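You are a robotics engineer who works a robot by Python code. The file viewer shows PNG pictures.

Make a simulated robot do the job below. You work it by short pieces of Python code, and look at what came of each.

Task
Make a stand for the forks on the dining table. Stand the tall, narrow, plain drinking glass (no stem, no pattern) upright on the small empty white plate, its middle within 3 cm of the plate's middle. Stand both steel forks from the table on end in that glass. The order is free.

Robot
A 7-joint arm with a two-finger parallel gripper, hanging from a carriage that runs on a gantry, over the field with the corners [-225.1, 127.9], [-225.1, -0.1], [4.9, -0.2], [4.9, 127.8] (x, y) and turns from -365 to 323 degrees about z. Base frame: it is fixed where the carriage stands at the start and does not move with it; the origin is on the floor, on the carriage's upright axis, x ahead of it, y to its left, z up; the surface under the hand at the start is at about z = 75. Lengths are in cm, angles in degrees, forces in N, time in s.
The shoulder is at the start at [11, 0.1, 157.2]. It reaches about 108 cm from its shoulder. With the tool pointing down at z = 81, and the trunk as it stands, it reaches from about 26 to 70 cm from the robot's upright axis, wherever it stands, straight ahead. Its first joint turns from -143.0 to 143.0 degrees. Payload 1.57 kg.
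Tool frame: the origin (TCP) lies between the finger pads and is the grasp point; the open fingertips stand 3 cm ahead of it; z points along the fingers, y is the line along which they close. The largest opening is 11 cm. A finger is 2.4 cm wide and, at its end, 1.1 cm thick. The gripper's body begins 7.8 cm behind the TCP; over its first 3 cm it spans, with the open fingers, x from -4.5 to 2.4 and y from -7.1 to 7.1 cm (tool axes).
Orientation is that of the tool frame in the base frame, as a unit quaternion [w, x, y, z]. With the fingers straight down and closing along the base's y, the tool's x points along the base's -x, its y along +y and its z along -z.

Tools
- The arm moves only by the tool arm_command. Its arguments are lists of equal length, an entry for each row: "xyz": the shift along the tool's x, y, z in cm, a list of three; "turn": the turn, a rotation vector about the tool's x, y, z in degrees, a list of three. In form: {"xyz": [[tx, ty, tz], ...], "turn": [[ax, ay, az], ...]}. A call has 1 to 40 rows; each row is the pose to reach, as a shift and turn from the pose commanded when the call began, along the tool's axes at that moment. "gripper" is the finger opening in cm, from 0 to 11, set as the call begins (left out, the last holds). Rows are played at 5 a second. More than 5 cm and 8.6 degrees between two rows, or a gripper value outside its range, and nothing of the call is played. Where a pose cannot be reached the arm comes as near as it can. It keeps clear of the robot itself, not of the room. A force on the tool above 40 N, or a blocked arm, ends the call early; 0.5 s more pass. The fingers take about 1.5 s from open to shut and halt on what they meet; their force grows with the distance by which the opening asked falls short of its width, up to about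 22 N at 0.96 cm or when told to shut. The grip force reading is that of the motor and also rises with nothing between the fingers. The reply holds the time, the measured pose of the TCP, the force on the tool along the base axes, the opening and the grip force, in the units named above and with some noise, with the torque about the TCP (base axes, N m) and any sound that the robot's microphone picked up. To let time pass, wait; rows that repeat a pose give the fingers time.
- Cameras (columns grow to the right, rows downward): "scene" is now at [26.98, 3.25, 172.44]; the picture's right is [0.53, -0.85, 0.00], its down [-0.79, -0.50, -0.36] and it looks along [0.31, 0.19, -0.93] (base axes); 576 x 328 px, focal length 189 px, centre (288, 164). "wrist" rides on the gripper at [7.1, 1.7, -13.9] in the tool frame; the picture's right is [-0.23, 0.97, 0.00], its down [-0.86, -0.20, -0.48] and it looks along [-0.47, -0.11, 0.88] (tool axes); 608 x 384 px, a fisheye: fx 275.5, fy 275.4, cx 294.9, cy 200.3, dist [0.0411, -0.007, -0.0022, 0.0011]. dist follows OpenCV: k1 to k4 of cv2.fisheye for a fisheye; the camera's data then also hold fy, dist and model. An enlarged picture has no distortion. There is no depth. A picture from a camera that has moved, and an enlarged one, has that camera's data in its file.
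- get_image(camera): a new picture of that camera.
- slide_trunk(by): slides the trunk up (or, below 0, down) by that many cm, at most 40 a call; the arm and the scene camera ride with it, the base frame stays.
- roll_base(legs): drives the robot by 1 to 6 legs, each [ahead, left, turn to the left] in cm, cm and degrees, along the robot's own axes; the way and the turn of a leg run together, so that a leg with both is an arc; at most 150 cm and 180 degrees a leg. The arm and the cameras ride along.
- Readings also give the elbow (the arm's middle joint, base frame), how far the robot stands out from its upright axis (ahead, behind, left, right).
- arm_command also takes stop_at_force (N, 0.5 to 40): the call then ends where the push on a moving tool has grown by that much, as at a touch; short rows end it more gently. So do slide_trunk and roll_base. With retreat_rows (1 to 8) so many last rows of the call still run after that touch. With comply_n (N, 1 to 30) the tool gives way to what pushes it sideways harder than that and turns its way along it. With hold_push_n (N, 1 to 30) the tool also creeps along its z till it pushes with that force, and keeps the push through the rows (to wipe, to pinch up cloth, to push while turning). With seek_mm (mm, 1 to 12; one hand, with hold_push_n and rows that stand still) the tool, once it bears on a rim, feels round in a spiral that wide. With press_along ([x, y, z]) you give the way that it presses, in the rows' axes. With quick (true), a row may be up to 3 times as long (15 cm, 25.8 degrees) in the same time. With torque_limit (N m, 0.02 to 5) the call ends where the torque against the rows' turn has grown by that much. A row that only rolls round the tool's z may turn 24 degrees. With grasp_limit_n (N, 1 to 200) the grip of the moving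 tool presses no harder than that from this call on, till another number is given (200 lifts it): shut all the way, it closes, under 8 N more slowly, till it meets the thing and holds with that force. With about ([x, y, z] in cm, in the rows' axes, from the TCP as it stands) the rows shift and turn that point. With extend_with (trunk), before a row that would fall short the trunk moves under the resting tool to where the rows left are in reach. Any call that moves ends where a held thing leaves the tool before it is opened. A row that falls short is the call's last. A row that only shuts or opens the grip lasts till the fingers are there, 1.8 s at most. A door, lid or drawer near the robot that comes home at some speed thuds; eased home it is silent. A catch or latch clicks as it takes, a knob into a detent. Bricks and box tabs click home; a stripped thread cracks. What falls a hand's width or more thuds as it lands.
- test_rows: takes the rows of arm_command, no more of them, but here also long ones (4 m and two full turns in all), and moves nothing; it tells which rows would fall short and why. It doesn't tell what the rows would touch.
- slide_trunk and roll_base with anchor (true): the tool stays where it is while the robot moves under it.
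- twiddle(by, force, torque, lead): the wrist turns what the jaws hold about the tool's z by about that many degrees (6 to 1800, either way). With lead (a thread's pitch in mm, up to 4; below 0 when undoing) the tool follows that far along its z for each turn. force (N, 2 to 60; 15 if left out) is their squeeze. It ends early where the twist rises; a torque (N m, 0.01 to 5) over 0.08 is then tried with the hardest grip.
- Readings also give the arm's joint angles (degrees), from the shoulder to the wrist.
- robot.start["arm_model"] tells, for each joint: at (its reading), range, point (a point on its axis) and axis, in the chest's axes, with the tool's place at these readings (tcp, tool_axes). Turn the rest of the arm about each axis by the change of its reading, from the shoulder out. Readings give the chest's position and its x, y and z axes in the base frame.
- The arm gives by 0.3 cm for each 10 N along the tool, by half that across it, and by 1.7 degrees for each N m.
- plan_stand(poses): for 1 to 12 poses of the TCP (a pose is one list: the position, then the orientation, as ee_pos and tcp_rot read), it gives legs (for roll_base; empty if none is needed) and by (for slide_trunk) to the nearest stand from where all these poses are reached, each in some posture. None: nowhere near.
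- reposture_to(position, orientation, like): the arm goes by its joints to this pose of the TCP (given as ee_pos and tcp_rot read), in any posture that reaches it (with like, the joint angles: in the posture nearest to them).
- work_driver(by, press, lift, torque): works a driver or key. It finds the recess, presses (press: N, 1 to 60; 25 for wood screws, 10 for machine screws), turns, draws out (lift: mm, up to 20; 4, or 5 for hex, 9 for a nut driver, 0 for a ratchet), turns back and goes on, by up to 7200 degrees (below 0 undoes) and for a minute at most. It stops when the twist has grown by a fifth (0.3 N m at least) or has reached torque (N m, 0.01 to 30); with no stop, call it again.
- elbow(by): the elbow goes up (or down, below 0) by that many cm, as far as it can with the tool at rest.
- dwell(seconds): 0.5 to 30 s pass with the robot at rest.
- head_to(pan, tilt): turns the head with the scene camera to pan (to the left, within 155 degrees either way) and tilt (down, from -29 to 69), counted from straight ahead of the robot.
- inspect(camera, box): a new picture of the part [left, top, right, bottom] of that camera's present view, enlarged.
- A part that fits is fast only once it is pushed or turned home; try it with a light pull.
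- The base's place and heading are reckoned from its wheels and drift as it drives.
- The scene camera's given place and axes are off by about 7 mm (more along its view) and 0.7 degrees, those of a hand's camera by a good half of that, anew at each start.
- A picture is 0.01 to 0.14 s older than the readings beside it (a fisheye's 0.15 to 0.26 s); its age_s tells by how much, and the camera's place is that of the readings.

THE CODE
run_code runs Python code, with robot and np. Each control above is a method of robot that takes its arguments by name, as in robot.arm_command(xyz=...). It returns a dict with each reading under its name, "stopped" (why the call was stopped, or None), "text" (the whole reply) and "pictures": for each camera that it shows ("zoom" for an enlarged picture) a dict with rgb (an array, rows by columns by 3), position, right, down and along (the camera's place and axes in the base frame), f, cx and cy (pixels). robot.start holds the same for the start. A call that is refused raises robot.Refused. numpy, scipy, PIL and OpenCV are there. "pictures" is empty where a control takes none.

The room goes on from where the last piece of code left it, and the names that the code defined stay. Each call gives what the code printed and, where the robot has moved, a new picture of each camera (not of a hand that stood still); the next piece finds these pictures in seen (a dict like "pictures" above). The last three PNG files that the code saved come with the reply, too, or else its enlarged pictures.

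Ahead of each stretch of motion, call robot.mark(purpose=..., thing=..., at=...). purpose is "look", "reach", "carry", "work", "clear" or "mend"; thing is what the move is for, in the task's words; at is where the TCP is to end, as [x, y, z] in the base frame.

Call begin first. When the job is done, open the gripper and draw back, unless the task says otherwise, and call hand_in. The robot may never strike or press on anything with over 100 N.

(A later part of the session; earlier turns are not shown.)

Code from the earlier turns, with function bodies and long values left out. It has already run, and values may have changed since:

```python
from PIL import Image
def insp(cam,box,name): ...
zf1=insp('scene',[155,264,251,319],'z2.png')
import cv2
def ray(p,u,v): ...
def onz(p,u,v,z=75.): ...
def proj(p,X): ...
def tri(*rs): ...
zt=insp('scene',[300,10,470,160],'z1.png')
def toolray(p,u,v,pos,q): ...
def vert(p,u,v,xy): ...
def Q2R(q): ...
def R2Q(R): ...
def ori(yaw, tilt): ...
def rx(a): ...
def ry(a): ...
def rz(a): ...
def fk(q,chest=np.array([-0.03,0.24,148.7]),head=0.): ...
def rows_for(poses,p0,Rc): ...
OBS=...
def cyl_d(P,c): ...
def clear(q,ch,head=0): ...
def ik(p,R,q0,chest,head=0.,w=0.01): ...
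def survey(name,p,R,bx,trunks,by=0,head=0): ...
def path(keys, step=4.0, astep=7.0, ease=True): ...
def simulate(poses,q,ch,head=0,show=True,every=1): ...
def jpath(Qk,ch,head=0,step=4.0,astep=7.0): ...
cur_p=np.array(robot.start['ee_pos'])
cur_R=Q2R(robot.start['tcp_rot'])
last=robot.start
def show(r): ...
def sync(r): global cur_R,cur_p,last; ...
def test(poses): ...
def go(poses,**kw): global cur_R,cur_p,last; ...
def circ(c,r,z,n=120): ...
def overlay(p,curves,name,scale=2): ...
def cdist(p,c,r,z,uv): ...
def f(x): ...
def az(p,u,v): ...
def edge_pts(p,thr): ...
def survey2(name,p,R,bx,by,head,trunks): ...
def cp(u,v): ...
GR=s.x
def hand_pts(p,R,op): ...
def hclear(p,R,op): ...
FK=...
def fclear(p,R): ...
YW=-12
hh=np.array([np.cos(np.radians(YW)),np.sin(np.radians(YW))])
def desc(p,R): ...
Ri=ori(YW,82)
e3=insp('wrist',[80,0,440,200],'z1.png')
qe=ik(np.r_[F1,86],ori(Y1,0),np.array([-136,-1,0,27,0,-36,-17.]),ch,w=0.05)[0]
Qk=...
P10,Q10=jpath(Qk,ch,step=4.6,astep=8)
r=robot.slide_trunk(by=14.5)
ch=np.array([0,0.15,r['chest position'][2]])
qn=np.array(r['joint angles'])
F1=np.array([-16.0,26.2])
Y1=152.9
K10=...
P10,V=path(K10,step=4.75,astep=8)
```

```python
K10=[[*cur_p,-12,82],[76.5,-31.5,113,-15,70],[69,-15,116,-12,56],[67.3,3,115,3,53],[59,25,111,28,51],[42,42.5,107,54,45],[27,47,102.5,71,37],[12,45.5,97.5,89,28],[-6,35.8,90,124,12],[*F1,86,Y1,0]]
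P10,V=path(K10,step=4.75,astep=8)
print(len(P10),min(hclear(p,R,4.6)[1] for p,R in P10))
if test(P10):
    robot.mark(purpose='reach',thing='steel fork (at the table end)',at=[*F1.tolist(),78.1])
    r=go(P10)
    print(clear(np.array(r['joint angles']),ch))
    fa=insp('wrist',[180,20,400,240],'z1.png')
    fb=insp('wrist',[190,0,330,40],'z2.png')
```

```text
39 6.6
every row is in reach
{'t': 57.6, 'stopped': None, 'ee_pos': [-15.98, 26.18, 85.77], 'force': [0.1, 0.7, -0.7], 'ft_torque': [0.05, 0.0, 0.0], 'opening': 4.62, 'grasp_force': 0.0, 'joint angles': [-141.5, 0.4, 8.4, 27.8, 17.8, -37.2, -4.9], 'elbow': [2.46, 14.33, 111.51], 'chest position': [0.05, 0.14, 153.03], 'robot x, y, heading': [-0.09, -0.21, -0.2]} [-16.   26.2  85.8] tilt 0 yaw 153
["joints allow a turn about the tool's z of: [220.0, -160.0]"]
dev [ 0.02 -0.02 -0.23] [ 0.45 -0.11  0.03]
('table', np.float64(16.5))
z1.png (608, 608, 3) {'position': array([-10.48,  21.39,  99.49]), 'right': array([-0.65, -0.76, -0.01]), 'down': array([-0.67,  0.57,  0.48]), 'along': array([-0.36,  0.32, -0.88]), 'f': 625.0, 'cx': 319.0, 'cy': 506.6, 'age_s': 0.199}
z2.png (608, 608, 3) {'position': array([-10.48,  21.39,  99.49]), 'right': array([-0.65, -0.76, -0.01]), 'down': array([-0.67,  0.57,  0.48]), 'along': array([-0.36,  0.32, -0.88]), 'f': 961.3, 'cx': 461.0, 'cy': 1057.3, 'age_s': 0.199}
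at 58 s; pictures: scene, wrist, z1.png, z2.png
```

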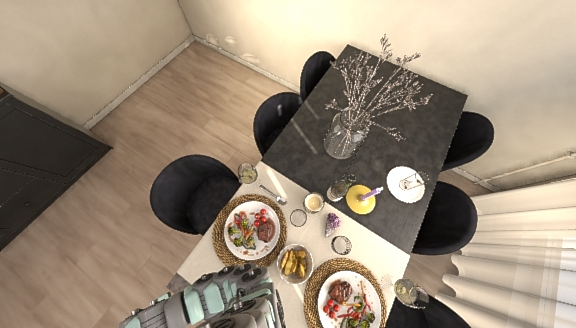

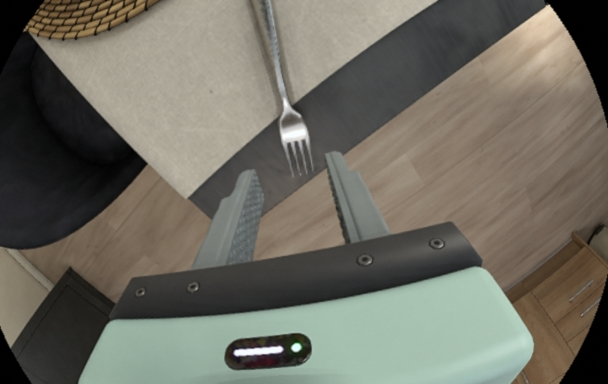

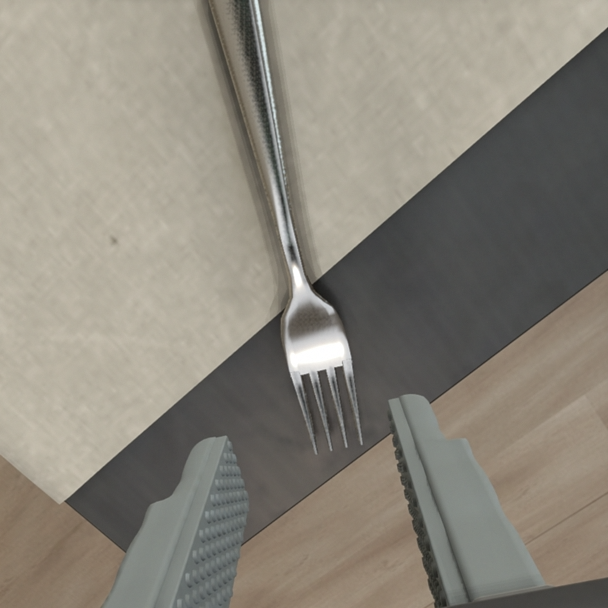

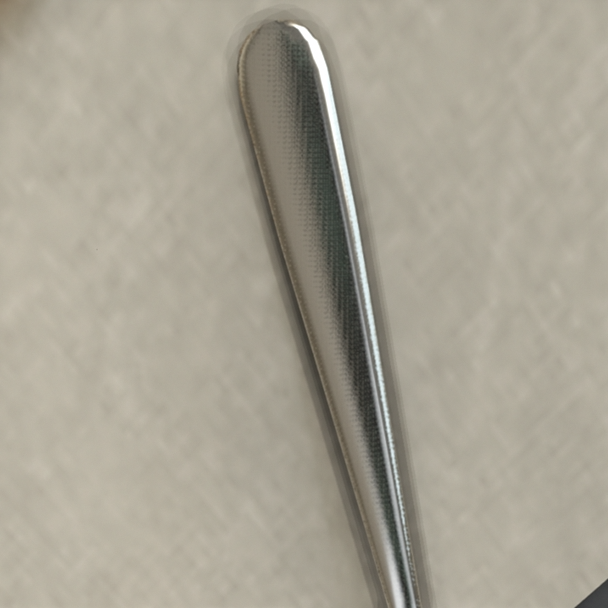

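```python
fc=insp('wrist',[255,90,335,185],'z1.png')
zs=insp('scene',[362,155,458,210],'z2.png')
pts={n:onz(fa,*uv,z) for n,uv,z in [('tipL',(316,454),76.0),('tipR',(362,445),76.0),('rootL',(290,374),75.25),('rootR',(352,363),75.25),('neck',(297,272),76.2)]}
E=onz(fb,277,20,75.3);print(pts,E)
Rt=(pts['rootL']+pts['rootR'])/2;Tp=(pts['tipL']+pts['tipR'])/2
d=Tp-E;print('heading',np.degrees(np.arctan2(d[1],d[0])),'len',np.linalg.norm(d[:2]),'root at',np.linalg.norm((Rt-E)[:2]),'w',np.linalg.norm(pts['rootL']-pts['rootR']),Rt)
```

```text
z1.png (608, 608, 3) {'position': array([-10.48,  21.39,  99.49]), 'right': array([-0.65, -0.76, -0.01]), 'down': array([-0.67,  0.57,  0.48]), 'along': array([-0.36,  0.32, -0.88]), 'f': 1652.1, 'cx': 303.0, 'cy': 699.4, 'age_s': 0.199}
z2.png (328, 576, 3) {'position': array([ 26.98,   3.26, 176.79]), 'right': array([ 0.53, -0.85, -0.  ]), 'down': array([-0.79, -0.5 , -0.36]), 'along': array([ 0.31,  0.19, -0.93]), 'f': 1129.6, 'cx': -439.6, 'cy': 53.7, 'age_s': 0.114}
{'tipL': array([-18.25,  28.34,  76.  ]), 'tipR': array([-19.15,  26.65,  76.  ]), 'rootL': array([-15.2 ,  27.1 ,  75.25]), 'rootR': array([-16.44,  24.95,  75.25]), 'neck': array([-12.43,  24.25,  76.2 ])} [-2.07 18.81 75.3 ]
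heading 152.41099837121976 len 18.75532837805811 root at 15.5270221944183 w 2.4856170108620717 [-15.82  26.03  75.25]
at 58 s; pictures: z1.png, z2.png
```

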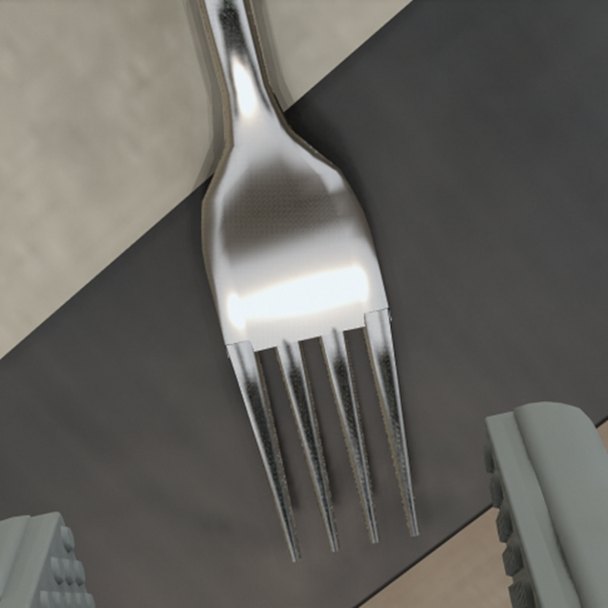

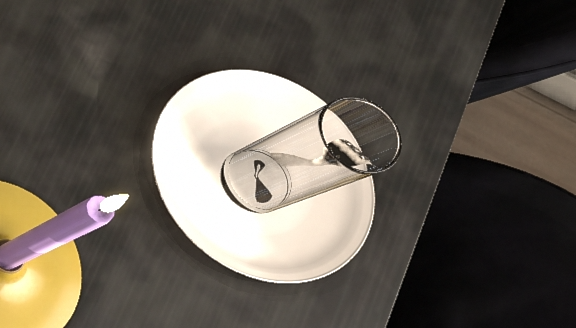

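```python
print('cloth edge',onz(fa,150,425,75.1),onz(fa,400,208,75.1))
Y1=152.4;Rf=ori(Y1,0);u=np.array([np.cos(np.radians(Y1)),np.sin(np.radians(Y1))])
g=Rt[:2]-0.25*u+0.15*Rf[:2,1];print(g)
P11=[(np.r_[cur_p[:2]+(g-cur_p[:2])*a,z],Rf) for a,z in ((.3,85),(.7,83),(1,81),(1,79.7),(1,79.1))]
if test(P11):
    r=go(P11,gripper=3.5)
    fd=insp('wrist',[230,110,360,220],'z1.png')
    overlay(fd,[np.array([pts[k] for k in pts])],'z1.png')
```

```text
cloth edge [-13.09  33.03  75.1 ] [-13.26  20.21  75.1 ]
[-15.67  25.78]
every row is in reach
{'t': 59.1, 'stopped': None, 'ee_pos': [-15.49, 25.97, 79.04], 'force': [0.4, -0.9, -0.9], 'ft_torque': [0.0, 0.03, -0.02], 'opening': 3.54, 'grasp_force': 0.1, 'joint angles': [-138.4, 0.9, 2.3, 23.9, 4.4, -32.8, -13.4], 'elbow': [0.6, 11.48, 108.93], 'chest position': [0.05, 0.13, 153.0], 'robot x, y, heading': [-0.09, -0.21, -0.2]} [-15.5  26.   79. ] tilt 0 yaw 152
["joints allow a turn about the tool's z of: [220.0, -160.0]"]
dev [ 0.18  0.19 -0.06] [-0.08 -0.33 -0.17]
z1.png (608, 608, 3) {'position': array([-9.99, 21.23, 92.9 ]), 'right': array([-0.65, -0.76, -0.  ]), 'down': array([-0.67,  0.57,  0.47]), 'along': array([-0.36,  0.31, -0.88]), 'f': 1226.6, 'cx': 303.6, 'cy': 470.4, 'age_s': 0.189}
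at 59 s; pictures: scene, wrist, z1.png
```

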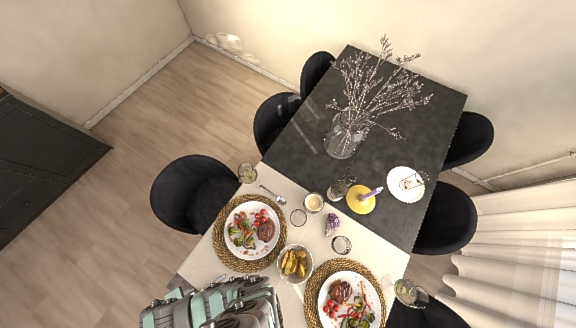

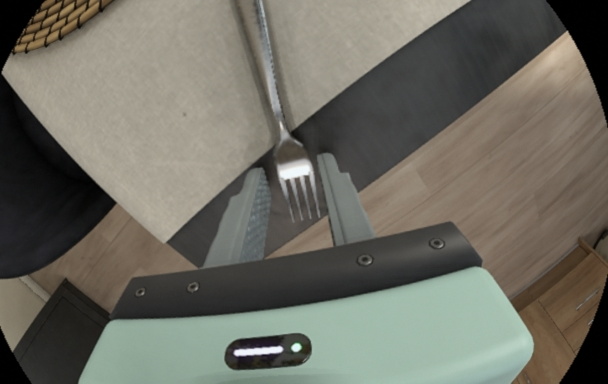

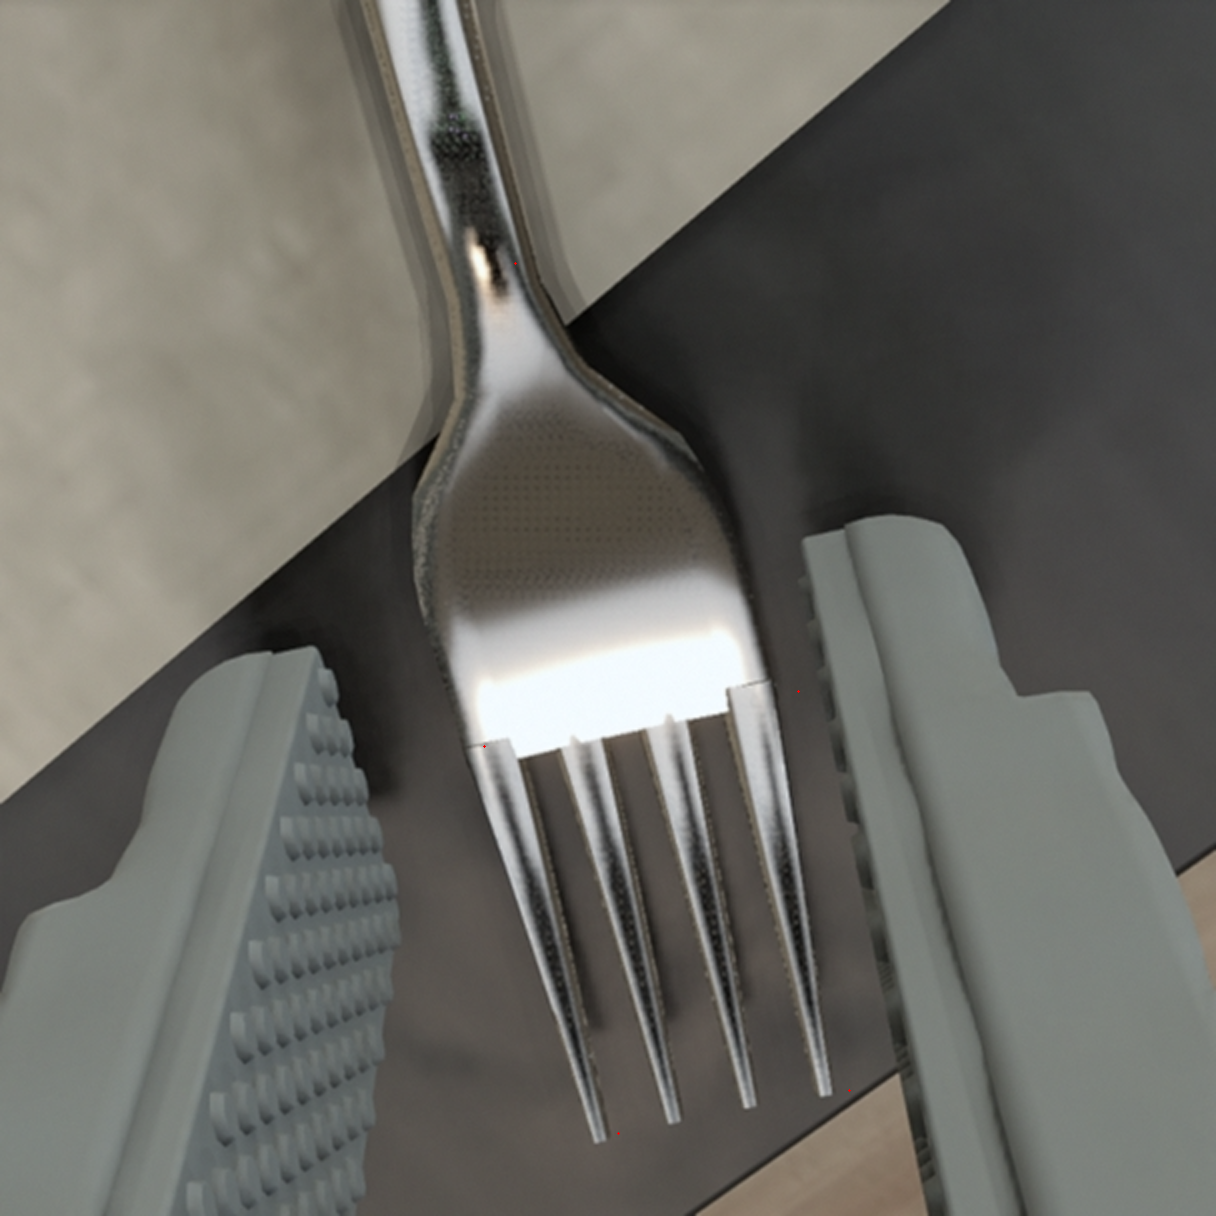

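```python
P12=[(np.r_[g,z],Rf) for z in (78.7,78.45,78.3,78.15,78.0,77.85,77.7,77.55,77.4)]
r=go(P12,stop_at_force=2.5)
fd=insp('wrist',[230,110,360,220],'z1.png')
```

```text
{'t': 60.7, 'stopped': "stopped in row 5: the force on the tool changed by as much as was asked; the commanded pose now lies on the row's line, as far along as the tool got", 'ee_pos': [-15.7, 25.71, 78.17], 'force': [-0.2, 0.3, 0.0], 'ft_torque': [0.03, 0.0, 0.0], 'opening': 3.54, 'grasp_force': 0.0, 'joint angles': [-134.3, 1.0, -1.6, 23.3, -3.5, -32.0, -18.2], 'elbow': [-0.56, 10.5, 108.47], 'chest position': [0.03, 0.07, 152.88], 'robot x, y, heading': [-0.09, -0.21, -0.2]} [-15.7  25.7  78.2] tilt 0 yaw 152
["joints allow a turn about the tool's z of: [220.0, -160.0]", "stopped in row 5: the force on the tool changed by as much as was asked; the commanded pose now lies on the row's line, as far along as the tool got"]
z1.png (608, 608, 3) {'position': array([-9.97, 21.03, 91.87]), 'right': array([-0.65, -0.76, -0.  ]), 'down': array([-0.67,  0.57,  0.48]), 'along': array([-0.36,  0.32, -0.88]), 'f': 1226.6, 'cx': 303.6, 'cy': 470.4, 'age_s': 0.193}
at 61 s; pictures: scene, wrist, z1.png
```

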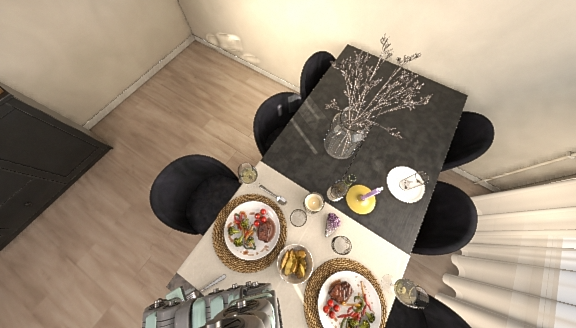

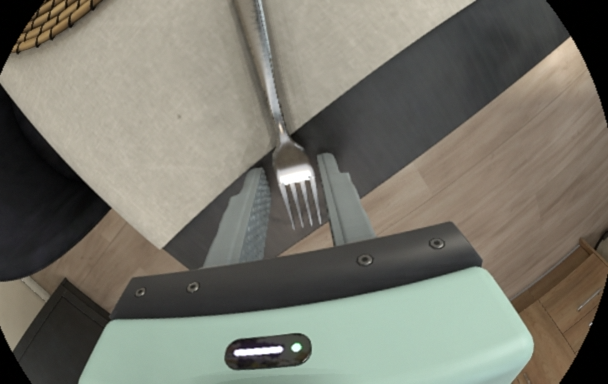

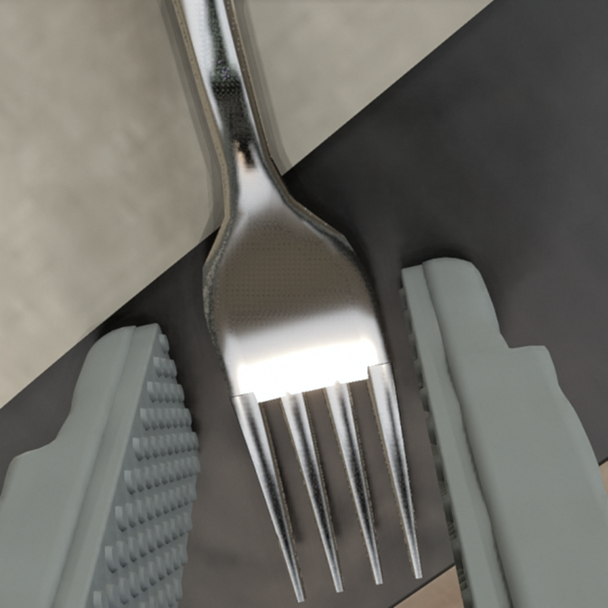

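```python
r=go([(cur_p+[0,0,-0.03],cur_R)],gripper=0,grasp_limit_n=21)
fd=insp('wrist',[230,110,360,220],'z1.png')
```

```text
{'t': 61.7, 'stopped': None, 'ee_pos': [-15.51, 25.89, 78.06], 'force': [0.8, 0.5, -0.2], 'ft_torque': [0.02, 0.0, 0.02], 'opening': 2.42, 'grasp_force': 21.8, 'joint angles': [-134.2, 1.0, -1.6, 23.2, -3.4, -32.0, -18.3], 'elbow': [-0.76, 10.37, 108.19], 'chest position': [0.03, 0.07, 152.88], 'robot x, y, heading': [-0.09, -0.21, -0.2]} [-15.5  25.9  78.1] tilt 0 yaw 152
["joints allow a turn about the tool's z of: [220.0, -160.0]"]
dev [ 0.19  0.18 -0.08] [0. 0. 0.]
z1.png (608, 608, 3) {'position': array([-9.9 , 21.37, 91.84]), 'right': array([-0.65, -0.76, -0.  ]), 'down': array([-0.67,  0.57,  0.48]), 'along': array([-0.36,  0.31, -0.88]), 'f': 1226.6, 'cx': 303.6, 'cy': 470.4, 'age_s': 0.209}
at 62 s; pictures: scene, wrist, z1.png
```

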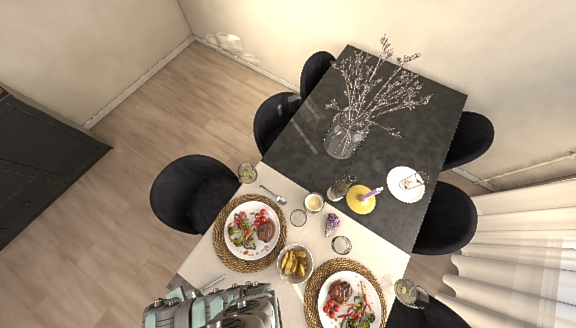

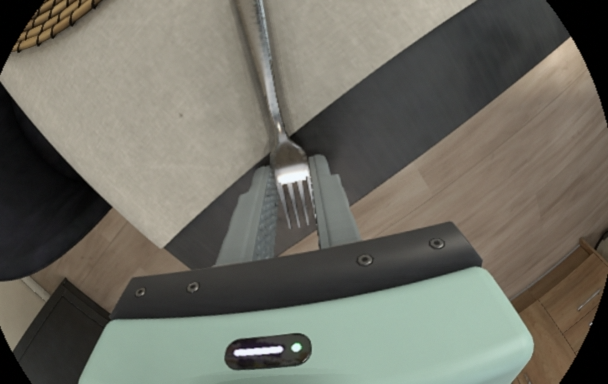

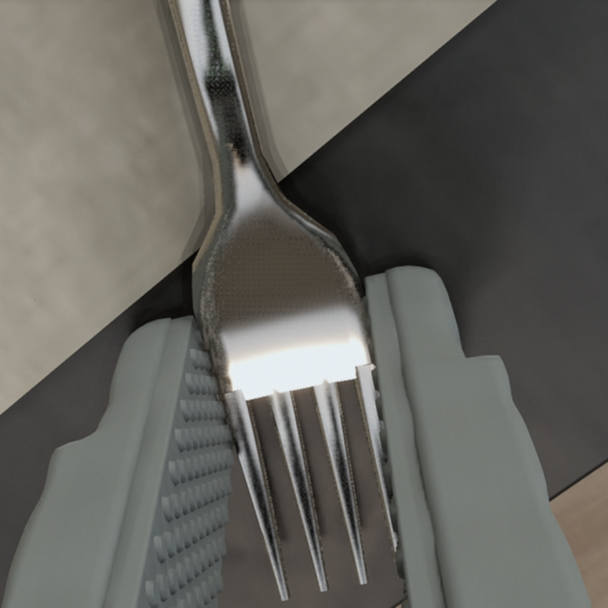

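```python
robot.mark(purpose='carry',thing='steel fork (at the table end)',at=[85.2,-36.6,96.2])
r=robot.slide_trunk(by=11);show(r);sync(r)
ch=np.array([0,0.15,r['chest position'][2]]);qn=np.array(r['joint angles'])
fe=insp('wrist',[190,0,390,230],'z1.png')
GC=np.array([84.8,-36.55]);hov=np.r_[GC+0.5*hh,119.0]
K13=[[*cur_p,Y1,0],[-6.5,35.5,98,124,12],[12,45.5,108,89,28],[27,47,113.5,71,37],[42,42.5,118,54,45],[59,25,122,28,51],[67.3,3,126,3,53],[69,-15,126.5,-12,56],[76.5,-31,123.5,-15,70],[*hov,YW,82]]
P13,V=path(K13,step=4.7,astep=8)
print(len(P13))
for p,R in P13[::3]+P13[-2:]: print(desc(p,R),hclear(p,R,2.5),*fclear(p,R))
test(P13[:40])
```

```text
{'t': 63.6, 'stopped': None, 'ee_pos': [-15.54, 25.98, 89.1], 'force': [0.2, -0.1, 0.4], 'ft_torque': [-0.03, 0.05, 0.02], 'opening': 2.42, 'grasp_force': 21.8, 'joint angles': [-133.8, 1.0, -1.9, 23.3, -4.0, -32.0, -18.7], 'elbow': [-0.77, 10.36, 119.05], 'chest position': [-0.06, 0.11, 163.87], 'robot x, y, heading': [-0.09, -0.21, -0.2]} [-15.5  26.   89.1] tilt 0 yaw 152
z1.png (608, 608, 3) {'position': array([ -9.9 ,  21.07, 102.84]), 'right': array([-0.65, -0.76, -0.  ]), 'down': array([-0.67,  0.57,  0.48]), 'along': array([-0.36,  0.32, -0.88]), 'f': 590.5, 'cx': 318.3, 'cy': 541.0, 'age_s': 0.2}
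39
[-14.9  26.9  89.9] tilt 1 yaw 150 ('w1', 45.3) t1 37.1 end [-1.7 19.2 86.8]
[-8.8 33.6 96.2] tilt 9 yaw 130 ('w1', 40.4) t1 36.7 end [ 0.6 22.4 90.9]
[  0.5  40.5 102.4] tilt 19 yaw 109 ('w1', 33.1) w1 31.6 end [ 4.8 27.7 94.8]
[ 12.   45.5 108. ] tilt 28 yaw 89 ('w1', 25.6) w1 24.0 end [11.8 33.3 98.3]
[ 24.9  47.  112.8] tilt 36 yaw 73 ('w1', 19.1) w1 14.7 end [ 21.8  36.6 101.6]
[ 37.7  44.4 116.8] tilt 43 yaw 59 ('w1', 17.9) w1 7.3 end [ 32.9  36.5 104.3]
[ 49.1  37.4 119.6] tilt 48 yaw 44 ('w1', 20.7) w1 8.4 end [ 43.3  31.7 106.4]
[ 57.8  27.  121.6] tilt 51 yaw 31 ('w1', 26.1) w1 15.2 end [ 51.3  23.1 108. ]
[ 63.9  14.9 124.3] tilt 52 yaw 16 ('vase', 23.1) neck 16.9 end [ 57.   12.9 110.5]
[ 67.5   1.7 126.1] tilt 53 yaw 2 ('neck', 19.2) neck 7.0 end [ 60.5   1.5 112.1]
[ 68.6 -12.  126.5] tilt 55 yaw -11 ('neck', 18.9) neck 5.6 end [ 62.3 -10.8 112.3]
[ 72.5 -25.1 125.3] tilt 63 yaw -14 ('neck', 18.7) candle 8.3 end [ 68.2 -23.9 110.4]
[ 81.2 -34.7 121.2] tilt 77 yaw -14 ('candle', 14.6) glass 8.2 end [ 80.4 -34.5 105.7]
[ 84.  -36.1 119.7] tilt 80 yaw -13 ('candle', 14.1) glass 6.7 end [ 84.1 -36.1 104.2]
[ 85.3 -36.7 119. ] tilt 82 yaw -12 ('candle', 14.2) glass 6.0 end [ 85.9 -36.8 103.5]
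every row is in reach
at 64 s; pictures: scene, wrist, z1.png
```

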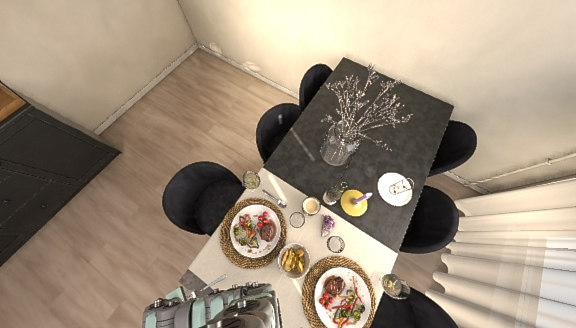

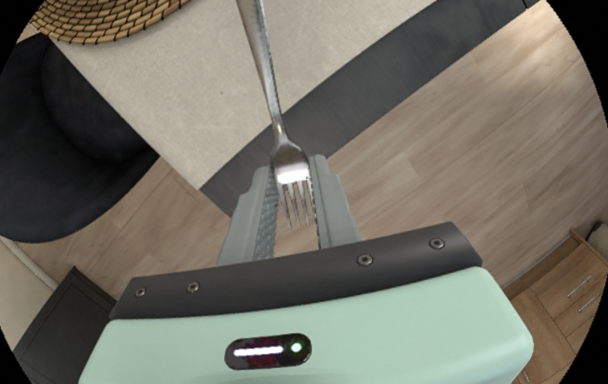

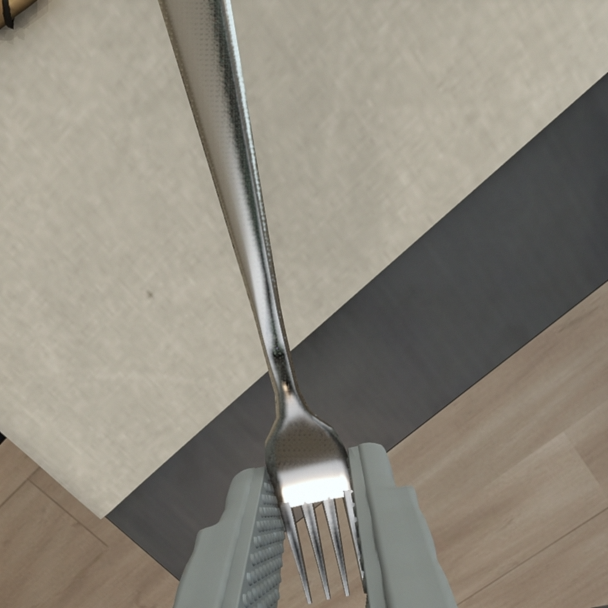

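```python
zt5=insp('scene',[310,55,430,150],'z1.png')
```

```text
z1.png (328, 576, 3) {'position': array([ 26.98,   3.25, 187.69]), 'right': array([ 0.53, -0.85,  0.  ]), 'down': array([-0.79, -0.5 , -0.36]), 'along': array([ 0.31,  0.19, -0.93]), 'f': 654.0, 'cx': 4.9, 'cy': 376.3, 'age_s': 0.115}
at 64 s; pictures: z1.png
```

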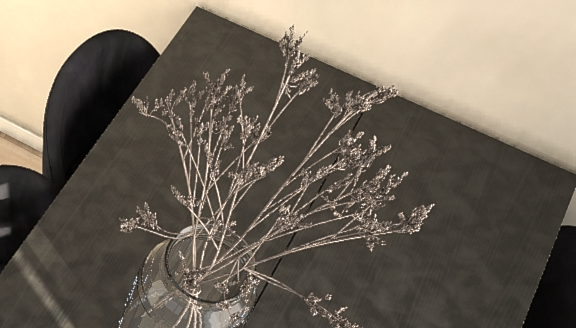

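```python
TW=[]
for a,b in [((414,163),(434,205)),((387,65),(397,88)),((304,22),(293,27)),((297,123),(283,157)),((175,92),(132,99)),((391,140),(404,178)),((207,157),(171,186))]:
    X,e=tri(ray(zt,*a),ray(zt5,*b));TW.append(X);print(X,e)
dmin=min(np.linalg.norm(X-(p+R[:,2]*3)) for X in TW for p,R in P13);print('nearest twig to the fingertips',dmin)
if dmin>7:
    r=go(P13)
    qn=np.array(r['joint angles']);print(clear(qn,ch),clear(qn,ch-[0,0,23]))
    e2=insp('wrist',[0,0,480,6],'z1.png')
```

```text
[ 89.76 -13.74 126.76] [0.03, 0.03]
[ 94.53  -3.35 134.12] [0.09, 0.09]
[ 96.48   9.29 134.39] [0.06, 0.06]
[ 83.58   3.11 130.18] [0.06, 0.06]
[ 88.91  22.9  123.02] [0.16, 0.16]
[ 89.37  -9.18 128.79] [0.02, 0.02]
[ 81.09  12.79 121.14] [0.28, 0.28]
nearest twig to the fingertips 13.566100967010636
{'t': 72.2, 'stopped': None, 'ee_pos': [85.37, -36.58, 119.21], 'force': [-0.3, 0.2, -1.2], 'ft_torque': [0.0, 0.01, 0.0], 'opening': 2.41, 'grasp_force': 22.1, 'joint angles': [41.8, 16.0, -4.6, 5.8, 107.8, -7.7, -119.4], 'elbow': [41.28, -20.78, 129.34], 'chest position': [-0.02, -0.02, 163.9], 'robot x, y, heading': [-0.09, -0.21, -0.2]} [ 85.4 -36.6 119.2] tilt 82 yaw -12
["joints allow a turn about the tool's z of: [340.0, -50.0]"]
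dev [0.08 0.07 0.21] [-0.26 -0.06  0.22]
('candle', np.float64(17.7)) ('candle', np.float64(5.1))
z1.png (608, 608, 3) {'position': array([ 71.39, -32.06, 114.19]), 'right': array([0.23, 0.95, 0.22]), 'down': array([-0.39, -0.12,  0.91]), 'along': array([ 0.89, -0.3 ,  0.34]), 'f': 195.2, 'cx': 418.5, 'cy': 418.5, 'age_s': 0.197}
at 72 s; pictures: scene, wrist, z1.png
```

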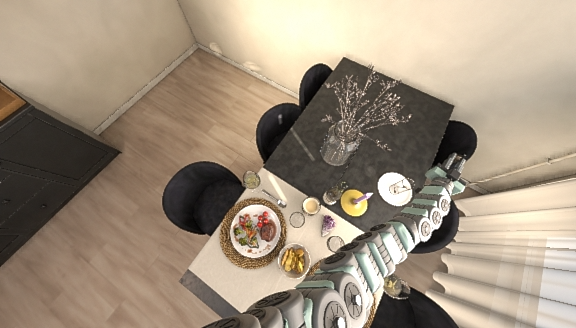

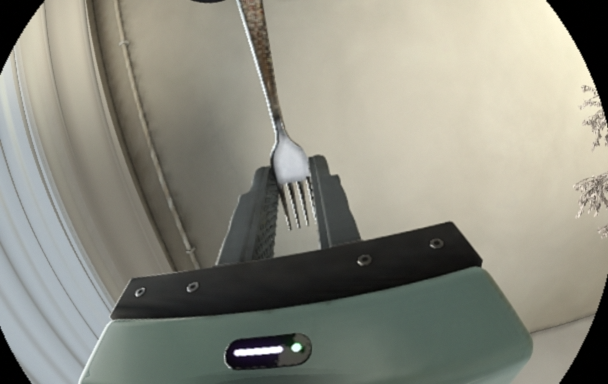

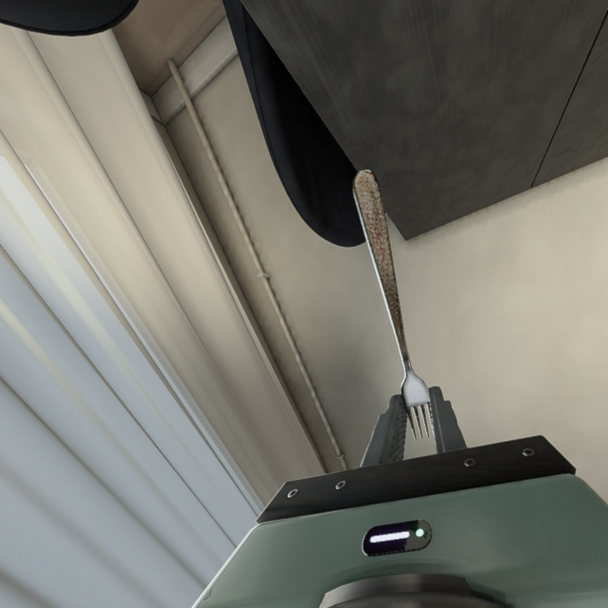

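```python
zs=insp('scene',[350,160,446,215],'z2.png')
overlay(zs,[circ(GR[:2],3.19,90.7)],'z2.png')
r=robot.slide_trunk(by=-11.5);show(r);sync(r)
e2=insp('wrist',[40,0,440,6],'z1.png')
pe=np.array(last['ee_pos']);Re=Q2R(last['tcp_rot'])
overlay(e2,[circ((84.8,-36.6),3.19,90.6),pe+FK@Re.T],'z1.png')
print(pe+FK[0]@Re.T)
```

```text
z2.png (328, 576, 3) {'position': array([ 26.98,   3.25, 187.61]), 'right': array([ 0.53, -0.85,  0.  ]), 'down': array([-0.79, -0.5 , -0.36]), 'along': array([ 0.31,  0.19, -0.93]), 'f': 1129.6, 'cx': -368.0, 'cy': 23.9, 'age_s': 0.113}
{'t': 74.3, 'stopped': None, 'ee_pos': [85.34, -36.63, 107.66], 'force': [-0.1, -0.1, 0.1], 'ft_torque': [-0.02, 0.02, 0.0], 'opening': 2.41, 'grasp_force': 22.4, 'joint angles': [41.1, 16.0, -4.2, 5.8, 108.6, -7.7, -119.6], 'elbow': [41.26, -20.42, 117.9], 'chest position': [0.03, 0.06, 152.38], 'robot x, y, heading': [-0.09, -0.21, -0.2]} [ 85.3 -36.6 107.7] tilt 82 yaw -12
z1.png (608, 608, 3) {'position': array([ 71.22, -31.88, 102.7 ]), 'right': array([0.23, 0.95, 0.22]), 'down': array([-0.39, -0.12,  0.91]), 'along': array([ 0.89, -0.3 ,  0.34]), 'f': 213.6, 'cx': 457.9, 'cy': 457.9, 'age_s': 0.204}
[ 85.95 -36.81  92.12]
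at 74 s; pictures: scene, wrist, z2.png, z1.png
```

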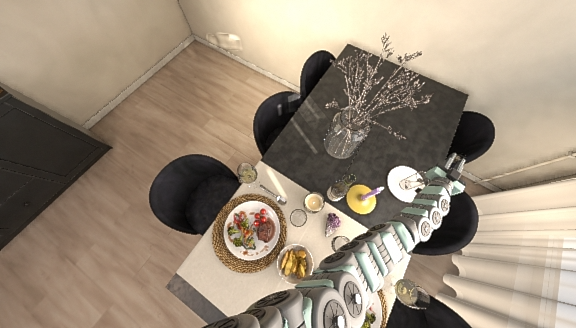

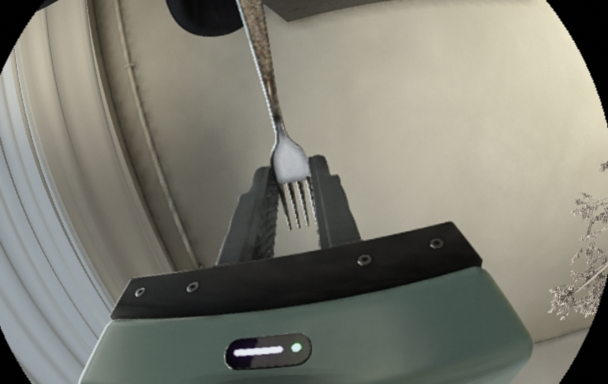

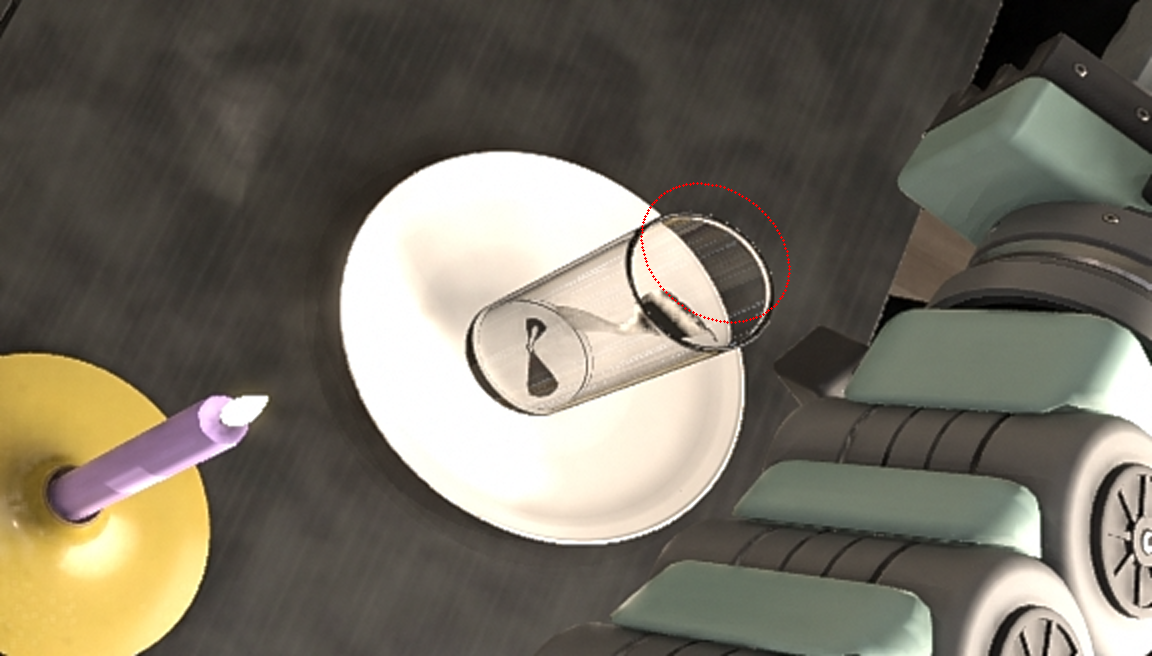

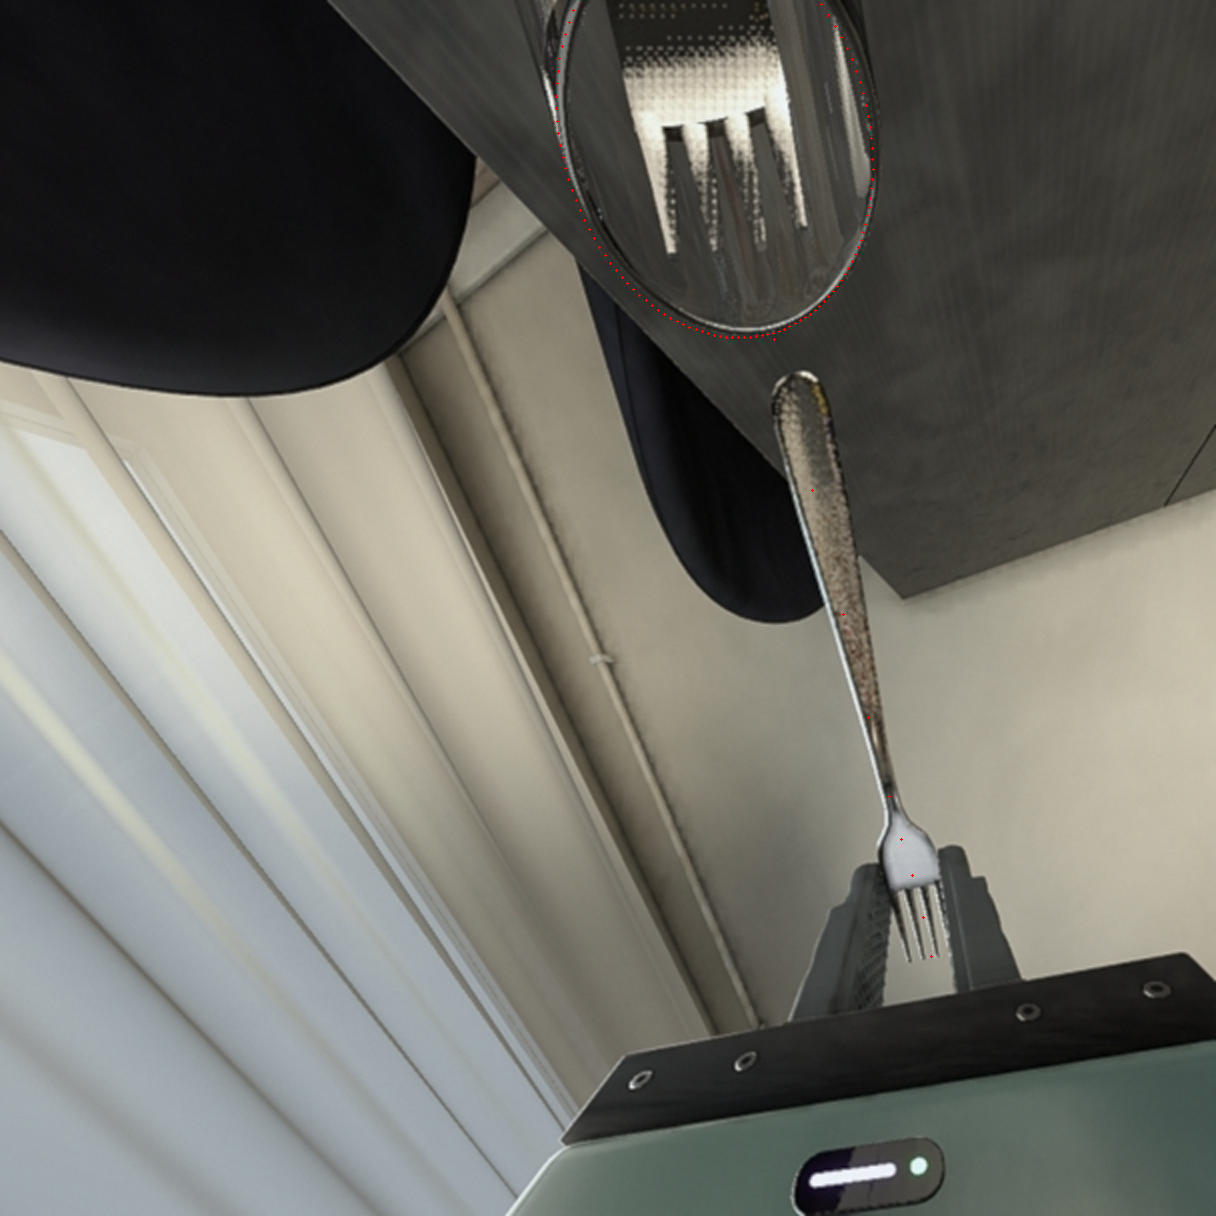

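```python
e6=insp('wrist',[130,0,360,6],'z1.png')
def tray(p,u,v):
    o,d=ray(p,u,v);return Re.T@(o-pe),Re.T@d
o,d=tray(e2,400,186)
for z in (2.8,3.3,3.8,4.3,4.8):
    X=o+d*(z-o[2])/d[2];Wd=pe+Re@X;print(z,X,np.linalg.norm(X-[0,0,2.8]),Wd,'h',(Wd[:2]-GC)@hh,'l',(Wd[:2]-GC)@[-hh[1],hh[0]])
o,d=tray(e2,457.5,442);print('root',o+d*(2.75-o[2])/d[2])
# first fork's tips, from this view and the view at its release
print('tips',[onz(e2,336,126,z) for z in (94.5,95,95.5)],[onz(e2,402,113,z) for z in (94.5,95,95.5)])
for z in (94.5,95,95.5): print(z,np.linalg.norm(onz(e2,336,126,z)-onz(e2,402,113,z)))
print('root1',tri(ray(e2,356,61),ray(e3,382,491)))
```

```text
z1.png (608, 608, 3) {'position': array([ 71.22, -31.88, 102.7 ]), 'right': array([0.23, 0.95, 0.22]), 'down': array([-0.39, -0.12,  0.91]), 'along': array([ 0.89, -0.3 ,  0.34]), 'f': 545.5, 'cx': 450.9, 'cy': 807.2, 'age_s': 0.204}
2.8 [14.61  0.45  2.8 ] 14.618110094151211 [ 86.13 -36.39  92.8 ] h 1.2693521646026609 l 0.4376052426315907
3.3 [14.84  0.41  3.3 ] 14.853069703625975 [ 86.58 -36.52  92.5 ] h 1.7326007637990124 l 0.3986050560698672
3.8 [15.07  0.37  3.8 ] 15.104470984277002 [ 87.02 -36.65  92.21] h 2.1958493629953777 l 0.35960486950814663
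4.3 [15.29  0.33  4.3 ] 15.371507245778067 [ 87.47 -36.79  91.91] h 2.659097962191729 l 0.32060468294642314
4.8 [15.52  0.29  4.8 ] 15.653378341342075 [ 87.91 -36.92  91.62] h 3.1223465613880927 l 0.2816044963847096
root [-0.44  0.02  2.75]
tips [array([ 80.53, -36.31,  94.5 ]), array([ 79.96, -36.04,  95.  ]), array([ 79.4 , -35.77,  95.5 ])] [array([ 81.29, -34.3 ,  94.5 ]), array([ 80.67, -34.15,  95.  ]), array([ 80.06, -34.  ,  95.5 ])]
94.5 2.154695850246609
95 2.0233119569388904
95.5 1.891928063631165
root1 (array([ 81.98, -35.71,  92.25]), [0.07, 0.07])
at 74 s; pictures: z1.png
```

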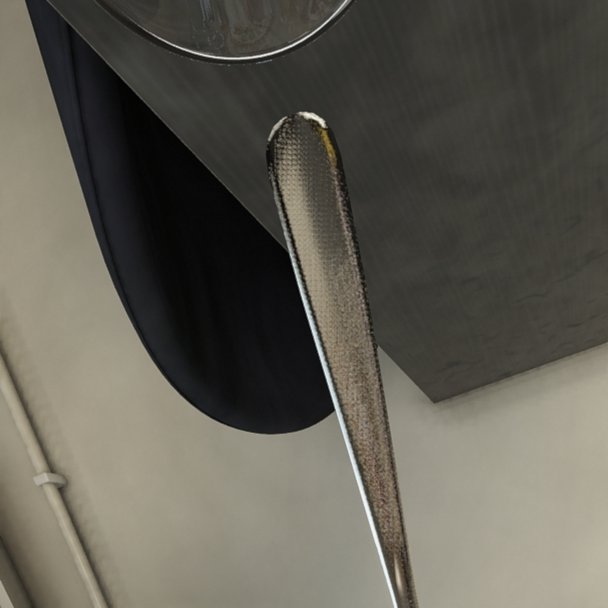

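```python
def width_profile(p,rows,fn):
    pass
Image.fromarray(np.hstack([cv2.resize(fb['rgb'][0:200,190:390],None,fx=3,fy=3,interpolation=cv2.INTER_CUBIC),cv2.resize(e6['rgb'][90:290,210:410],None,fx=3,fy=3,interpolation=cv2.INTER_CUBIC)])).save('z1.png')
```

```text
at 74 s; pictures: z1.png
```

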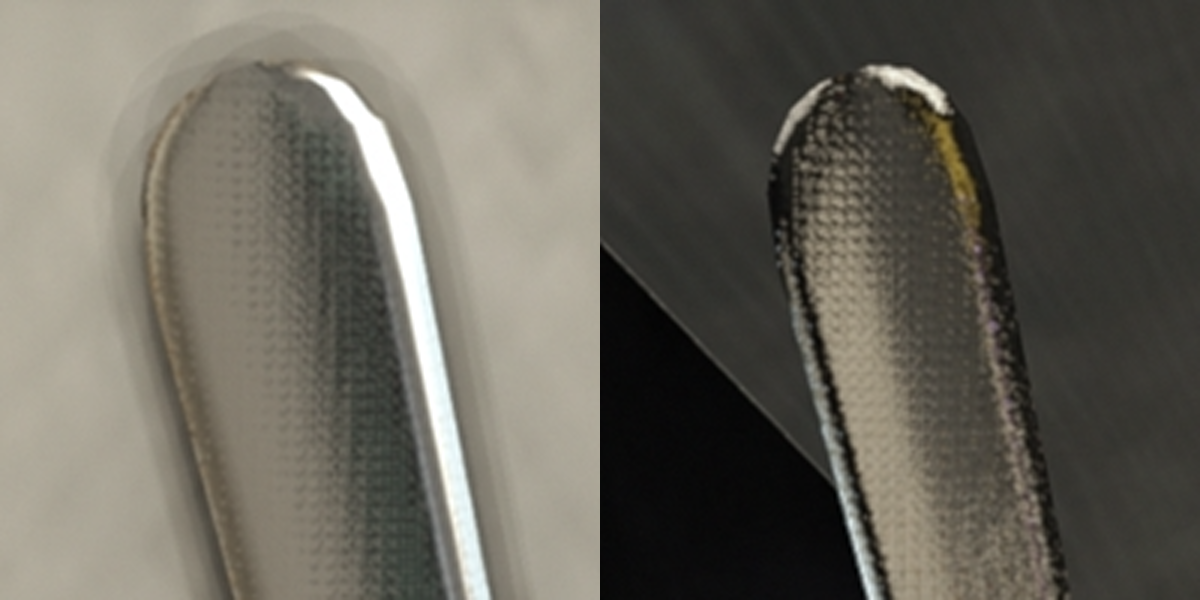

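```python
a=onz(fb,190+143/3,230/3,75.25);b=onz(fb,190+410/3,195/3,75.25);u_=np.array([-np.sin(np.radians(Y1)),np.cos(np.radians(Y1)),0]);wt=abs((a-b)@u_);print('true width',wt)
for z in (2.8,3.3,3.8,4.3):
    o,d=tray(e6,210+(771-600)/3,90+215/3);A_=o+d*(z-o[2])/d[2]
    o,d=tray(e6,210+(986-600)/3,90+185/3);B_=o+d*(z-o[2])/d[2];print(z,abs(A_[1]-B_[1]))
```

```text
true width 1.6480485728483516
2.8 1.5284906068186646
3.3 1.574103330584781
3.8 1.6197160543508975
4.3 1.6653287781170139
at 74 s; pictures: none, as the robot has not moved
```

```python
ll=np.array([-hh[1],hh[0]])
p0=cur_p.copy();p1=np.r_[p0[:2]-0.85*hh-0.2*ll,106.7]
robot.mark(purpose='carry',thing='steel fork (at the table end)',at=[p1[0],p1[1],96.4])
r=go([(p0+(p1-p0)*a,Ri) for a in (0.55,1)])
r=robot.slide_trunk(by=-10.3,stop_at_force=3);show(r);sync(r)
e7=insp('wrist',[60,0,460,160],'z1.png')
e8=insp('wrist',[200,60,380,240],'z2.png')
```

```text
{'t': 75.1, 'stopped': None, 'ee_pos': [84.3, -36.57, 106.89], 'force': [0.2, -0.5, 0.0], 'ft_torque': [0.01, 0.01, 0.01], 'opening': 2.41, 'grasp_force': 21.9, 'joint angles': [41.2, 15.4, -4.0, 6.2, 110.1, -7.8, -120.8], 'elbow': [40.25, -20.36, 117.25], 'chest position': [0.04, 0.06, 152.37], 'robot x, y, heading': [-0.09, -0.21, -0.2]} [ 84.3 -36.6 106.9] tilt 82 yaw -12
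["joints allow a turn about the tool's z of: [340.0, -50.0]"]
dev [-0.17  0.08  0.19] [ 0.07 -0.42 -0.38]
{'t': 82.1, 'stopped': None, 'ee_pos': [84.39, -36.55, 96.6], 'force': [-0.1, 0.6, 0.2], 'ft_torque': [0.02, 0.04, 0.04], 'opening': 2.41, 'grasp_force': 21.7, 'joint angles': [44.4, 15.5, -5.9, 5.7, 109.9, -7.8, -123.3], 'elbow': [40.25, -20.42, 107.06], 'chest position': [-0.02, -0.0, 142.27], 'robot x, y, heading': [-0.09, -0.21, -0.2]} [ 84.4 -36.6  96.6] tilt 82 yaw -12
z1.png (608, 608, 3) {'position': array([ 70.48, -31.65,  91.39]), 'right': array([0.24, 0.94, 0.23]), 'down': array([-0.4 , -0.12,  0.91]), 'along': array([ 0.89, -0.31,  0.34]), 'f': 269.7, 'cx': 384.5, 'cy': 487.8, 'age_s': 0.182}
z2.png (608, 608, 3) {'position': array([ 70.48, -31.65,  91.39]), 'right': array([0.24, 0.94, 0.23]), 'down': array([-0.4 , -0.12,  0.91]), 'along': array([ 0.89, -0.31,  0.34]), 'f': 828.1, 'cx': 321.5, 'cy': 479.5, 'age_s': 0.182}
at 82 s; pictures: scene, wrist, z1.png, z2.png
```

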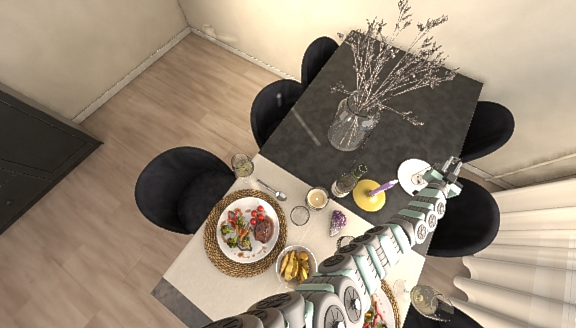

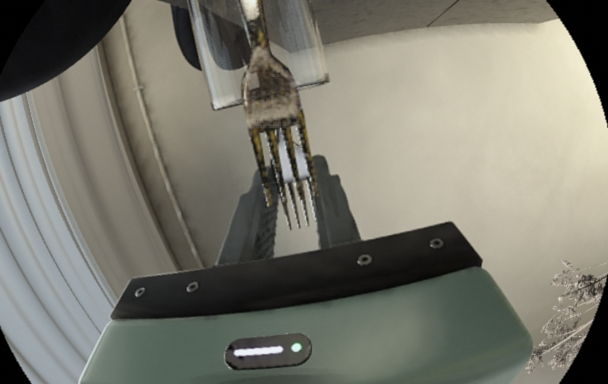

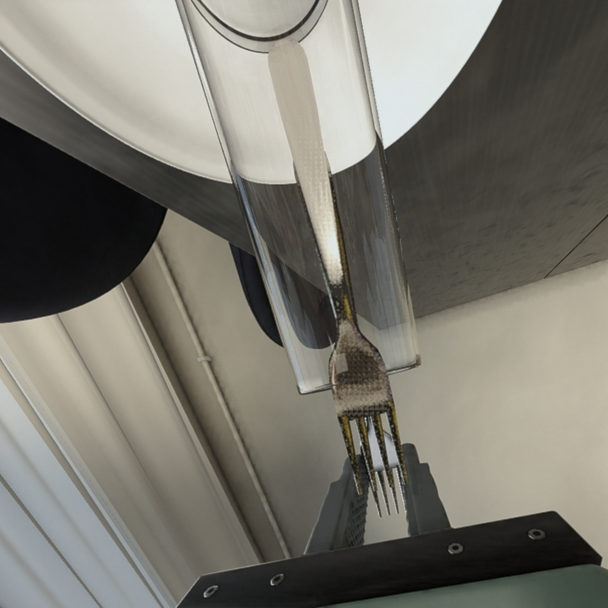

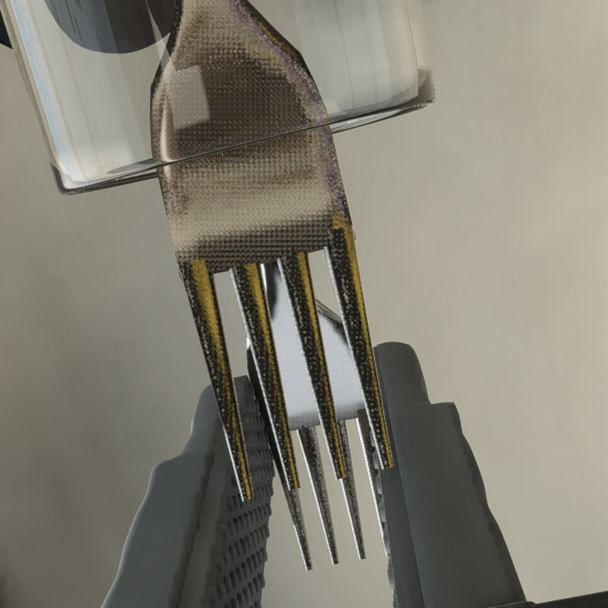

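```python
pe=np.array(last['ee_pos']);Re=Q2R(last['tcp_rot'])
for z in (-5,-4.5,-4,-3.5):
    out=[]
    for uv in [(247,500),(390,467)]:
        o,d=tray(e8,*uv);out.append(o+d*(z-o[2])/d[2])
    print(z,out,np.linalg.norm(out[0]-out[1]).round(2))
print(tri(ray(e8,247,500),ray(e2,336,126)),tri(ray(e8,390,467),ray(e2,402,113)))
for uv in [(250,376),(375,348)]:
    o,d=tray(e8,*uv);print('finger corner',o+d*(3-o[2])/d[2])
```

```text
-5 [array([ 2.37, -0.26, -5.  ]), array([ 2.41,  1.54, -5.  ])] 1.8
-4.5 [array([ 2.1 , -0.37, -4.5 ]), array([ 2.15,  1.52, -4.5 ])] 1.9
-4 [array([ 1.83, -0.49, -4.  ]), array([ 1.88,  1.51, -4.  ])] 2.0
-3.5 [array([ 1.56, -0.61, -3.5 ]), array([ 1.62,  1.5 , -3.5 ])] 2.1
(array([ 79.79, -35.95,  95.16]), [0.01, 0.01]) (array([ 80.43, -34.11,  95.2 ]), [0.02, 0.02])
finger corner [ 1.04 -1.21  3.  ]
finger corner [1.05 1.55 3.  ]
at 82 s; pictures: none, as the robot has not moved
```

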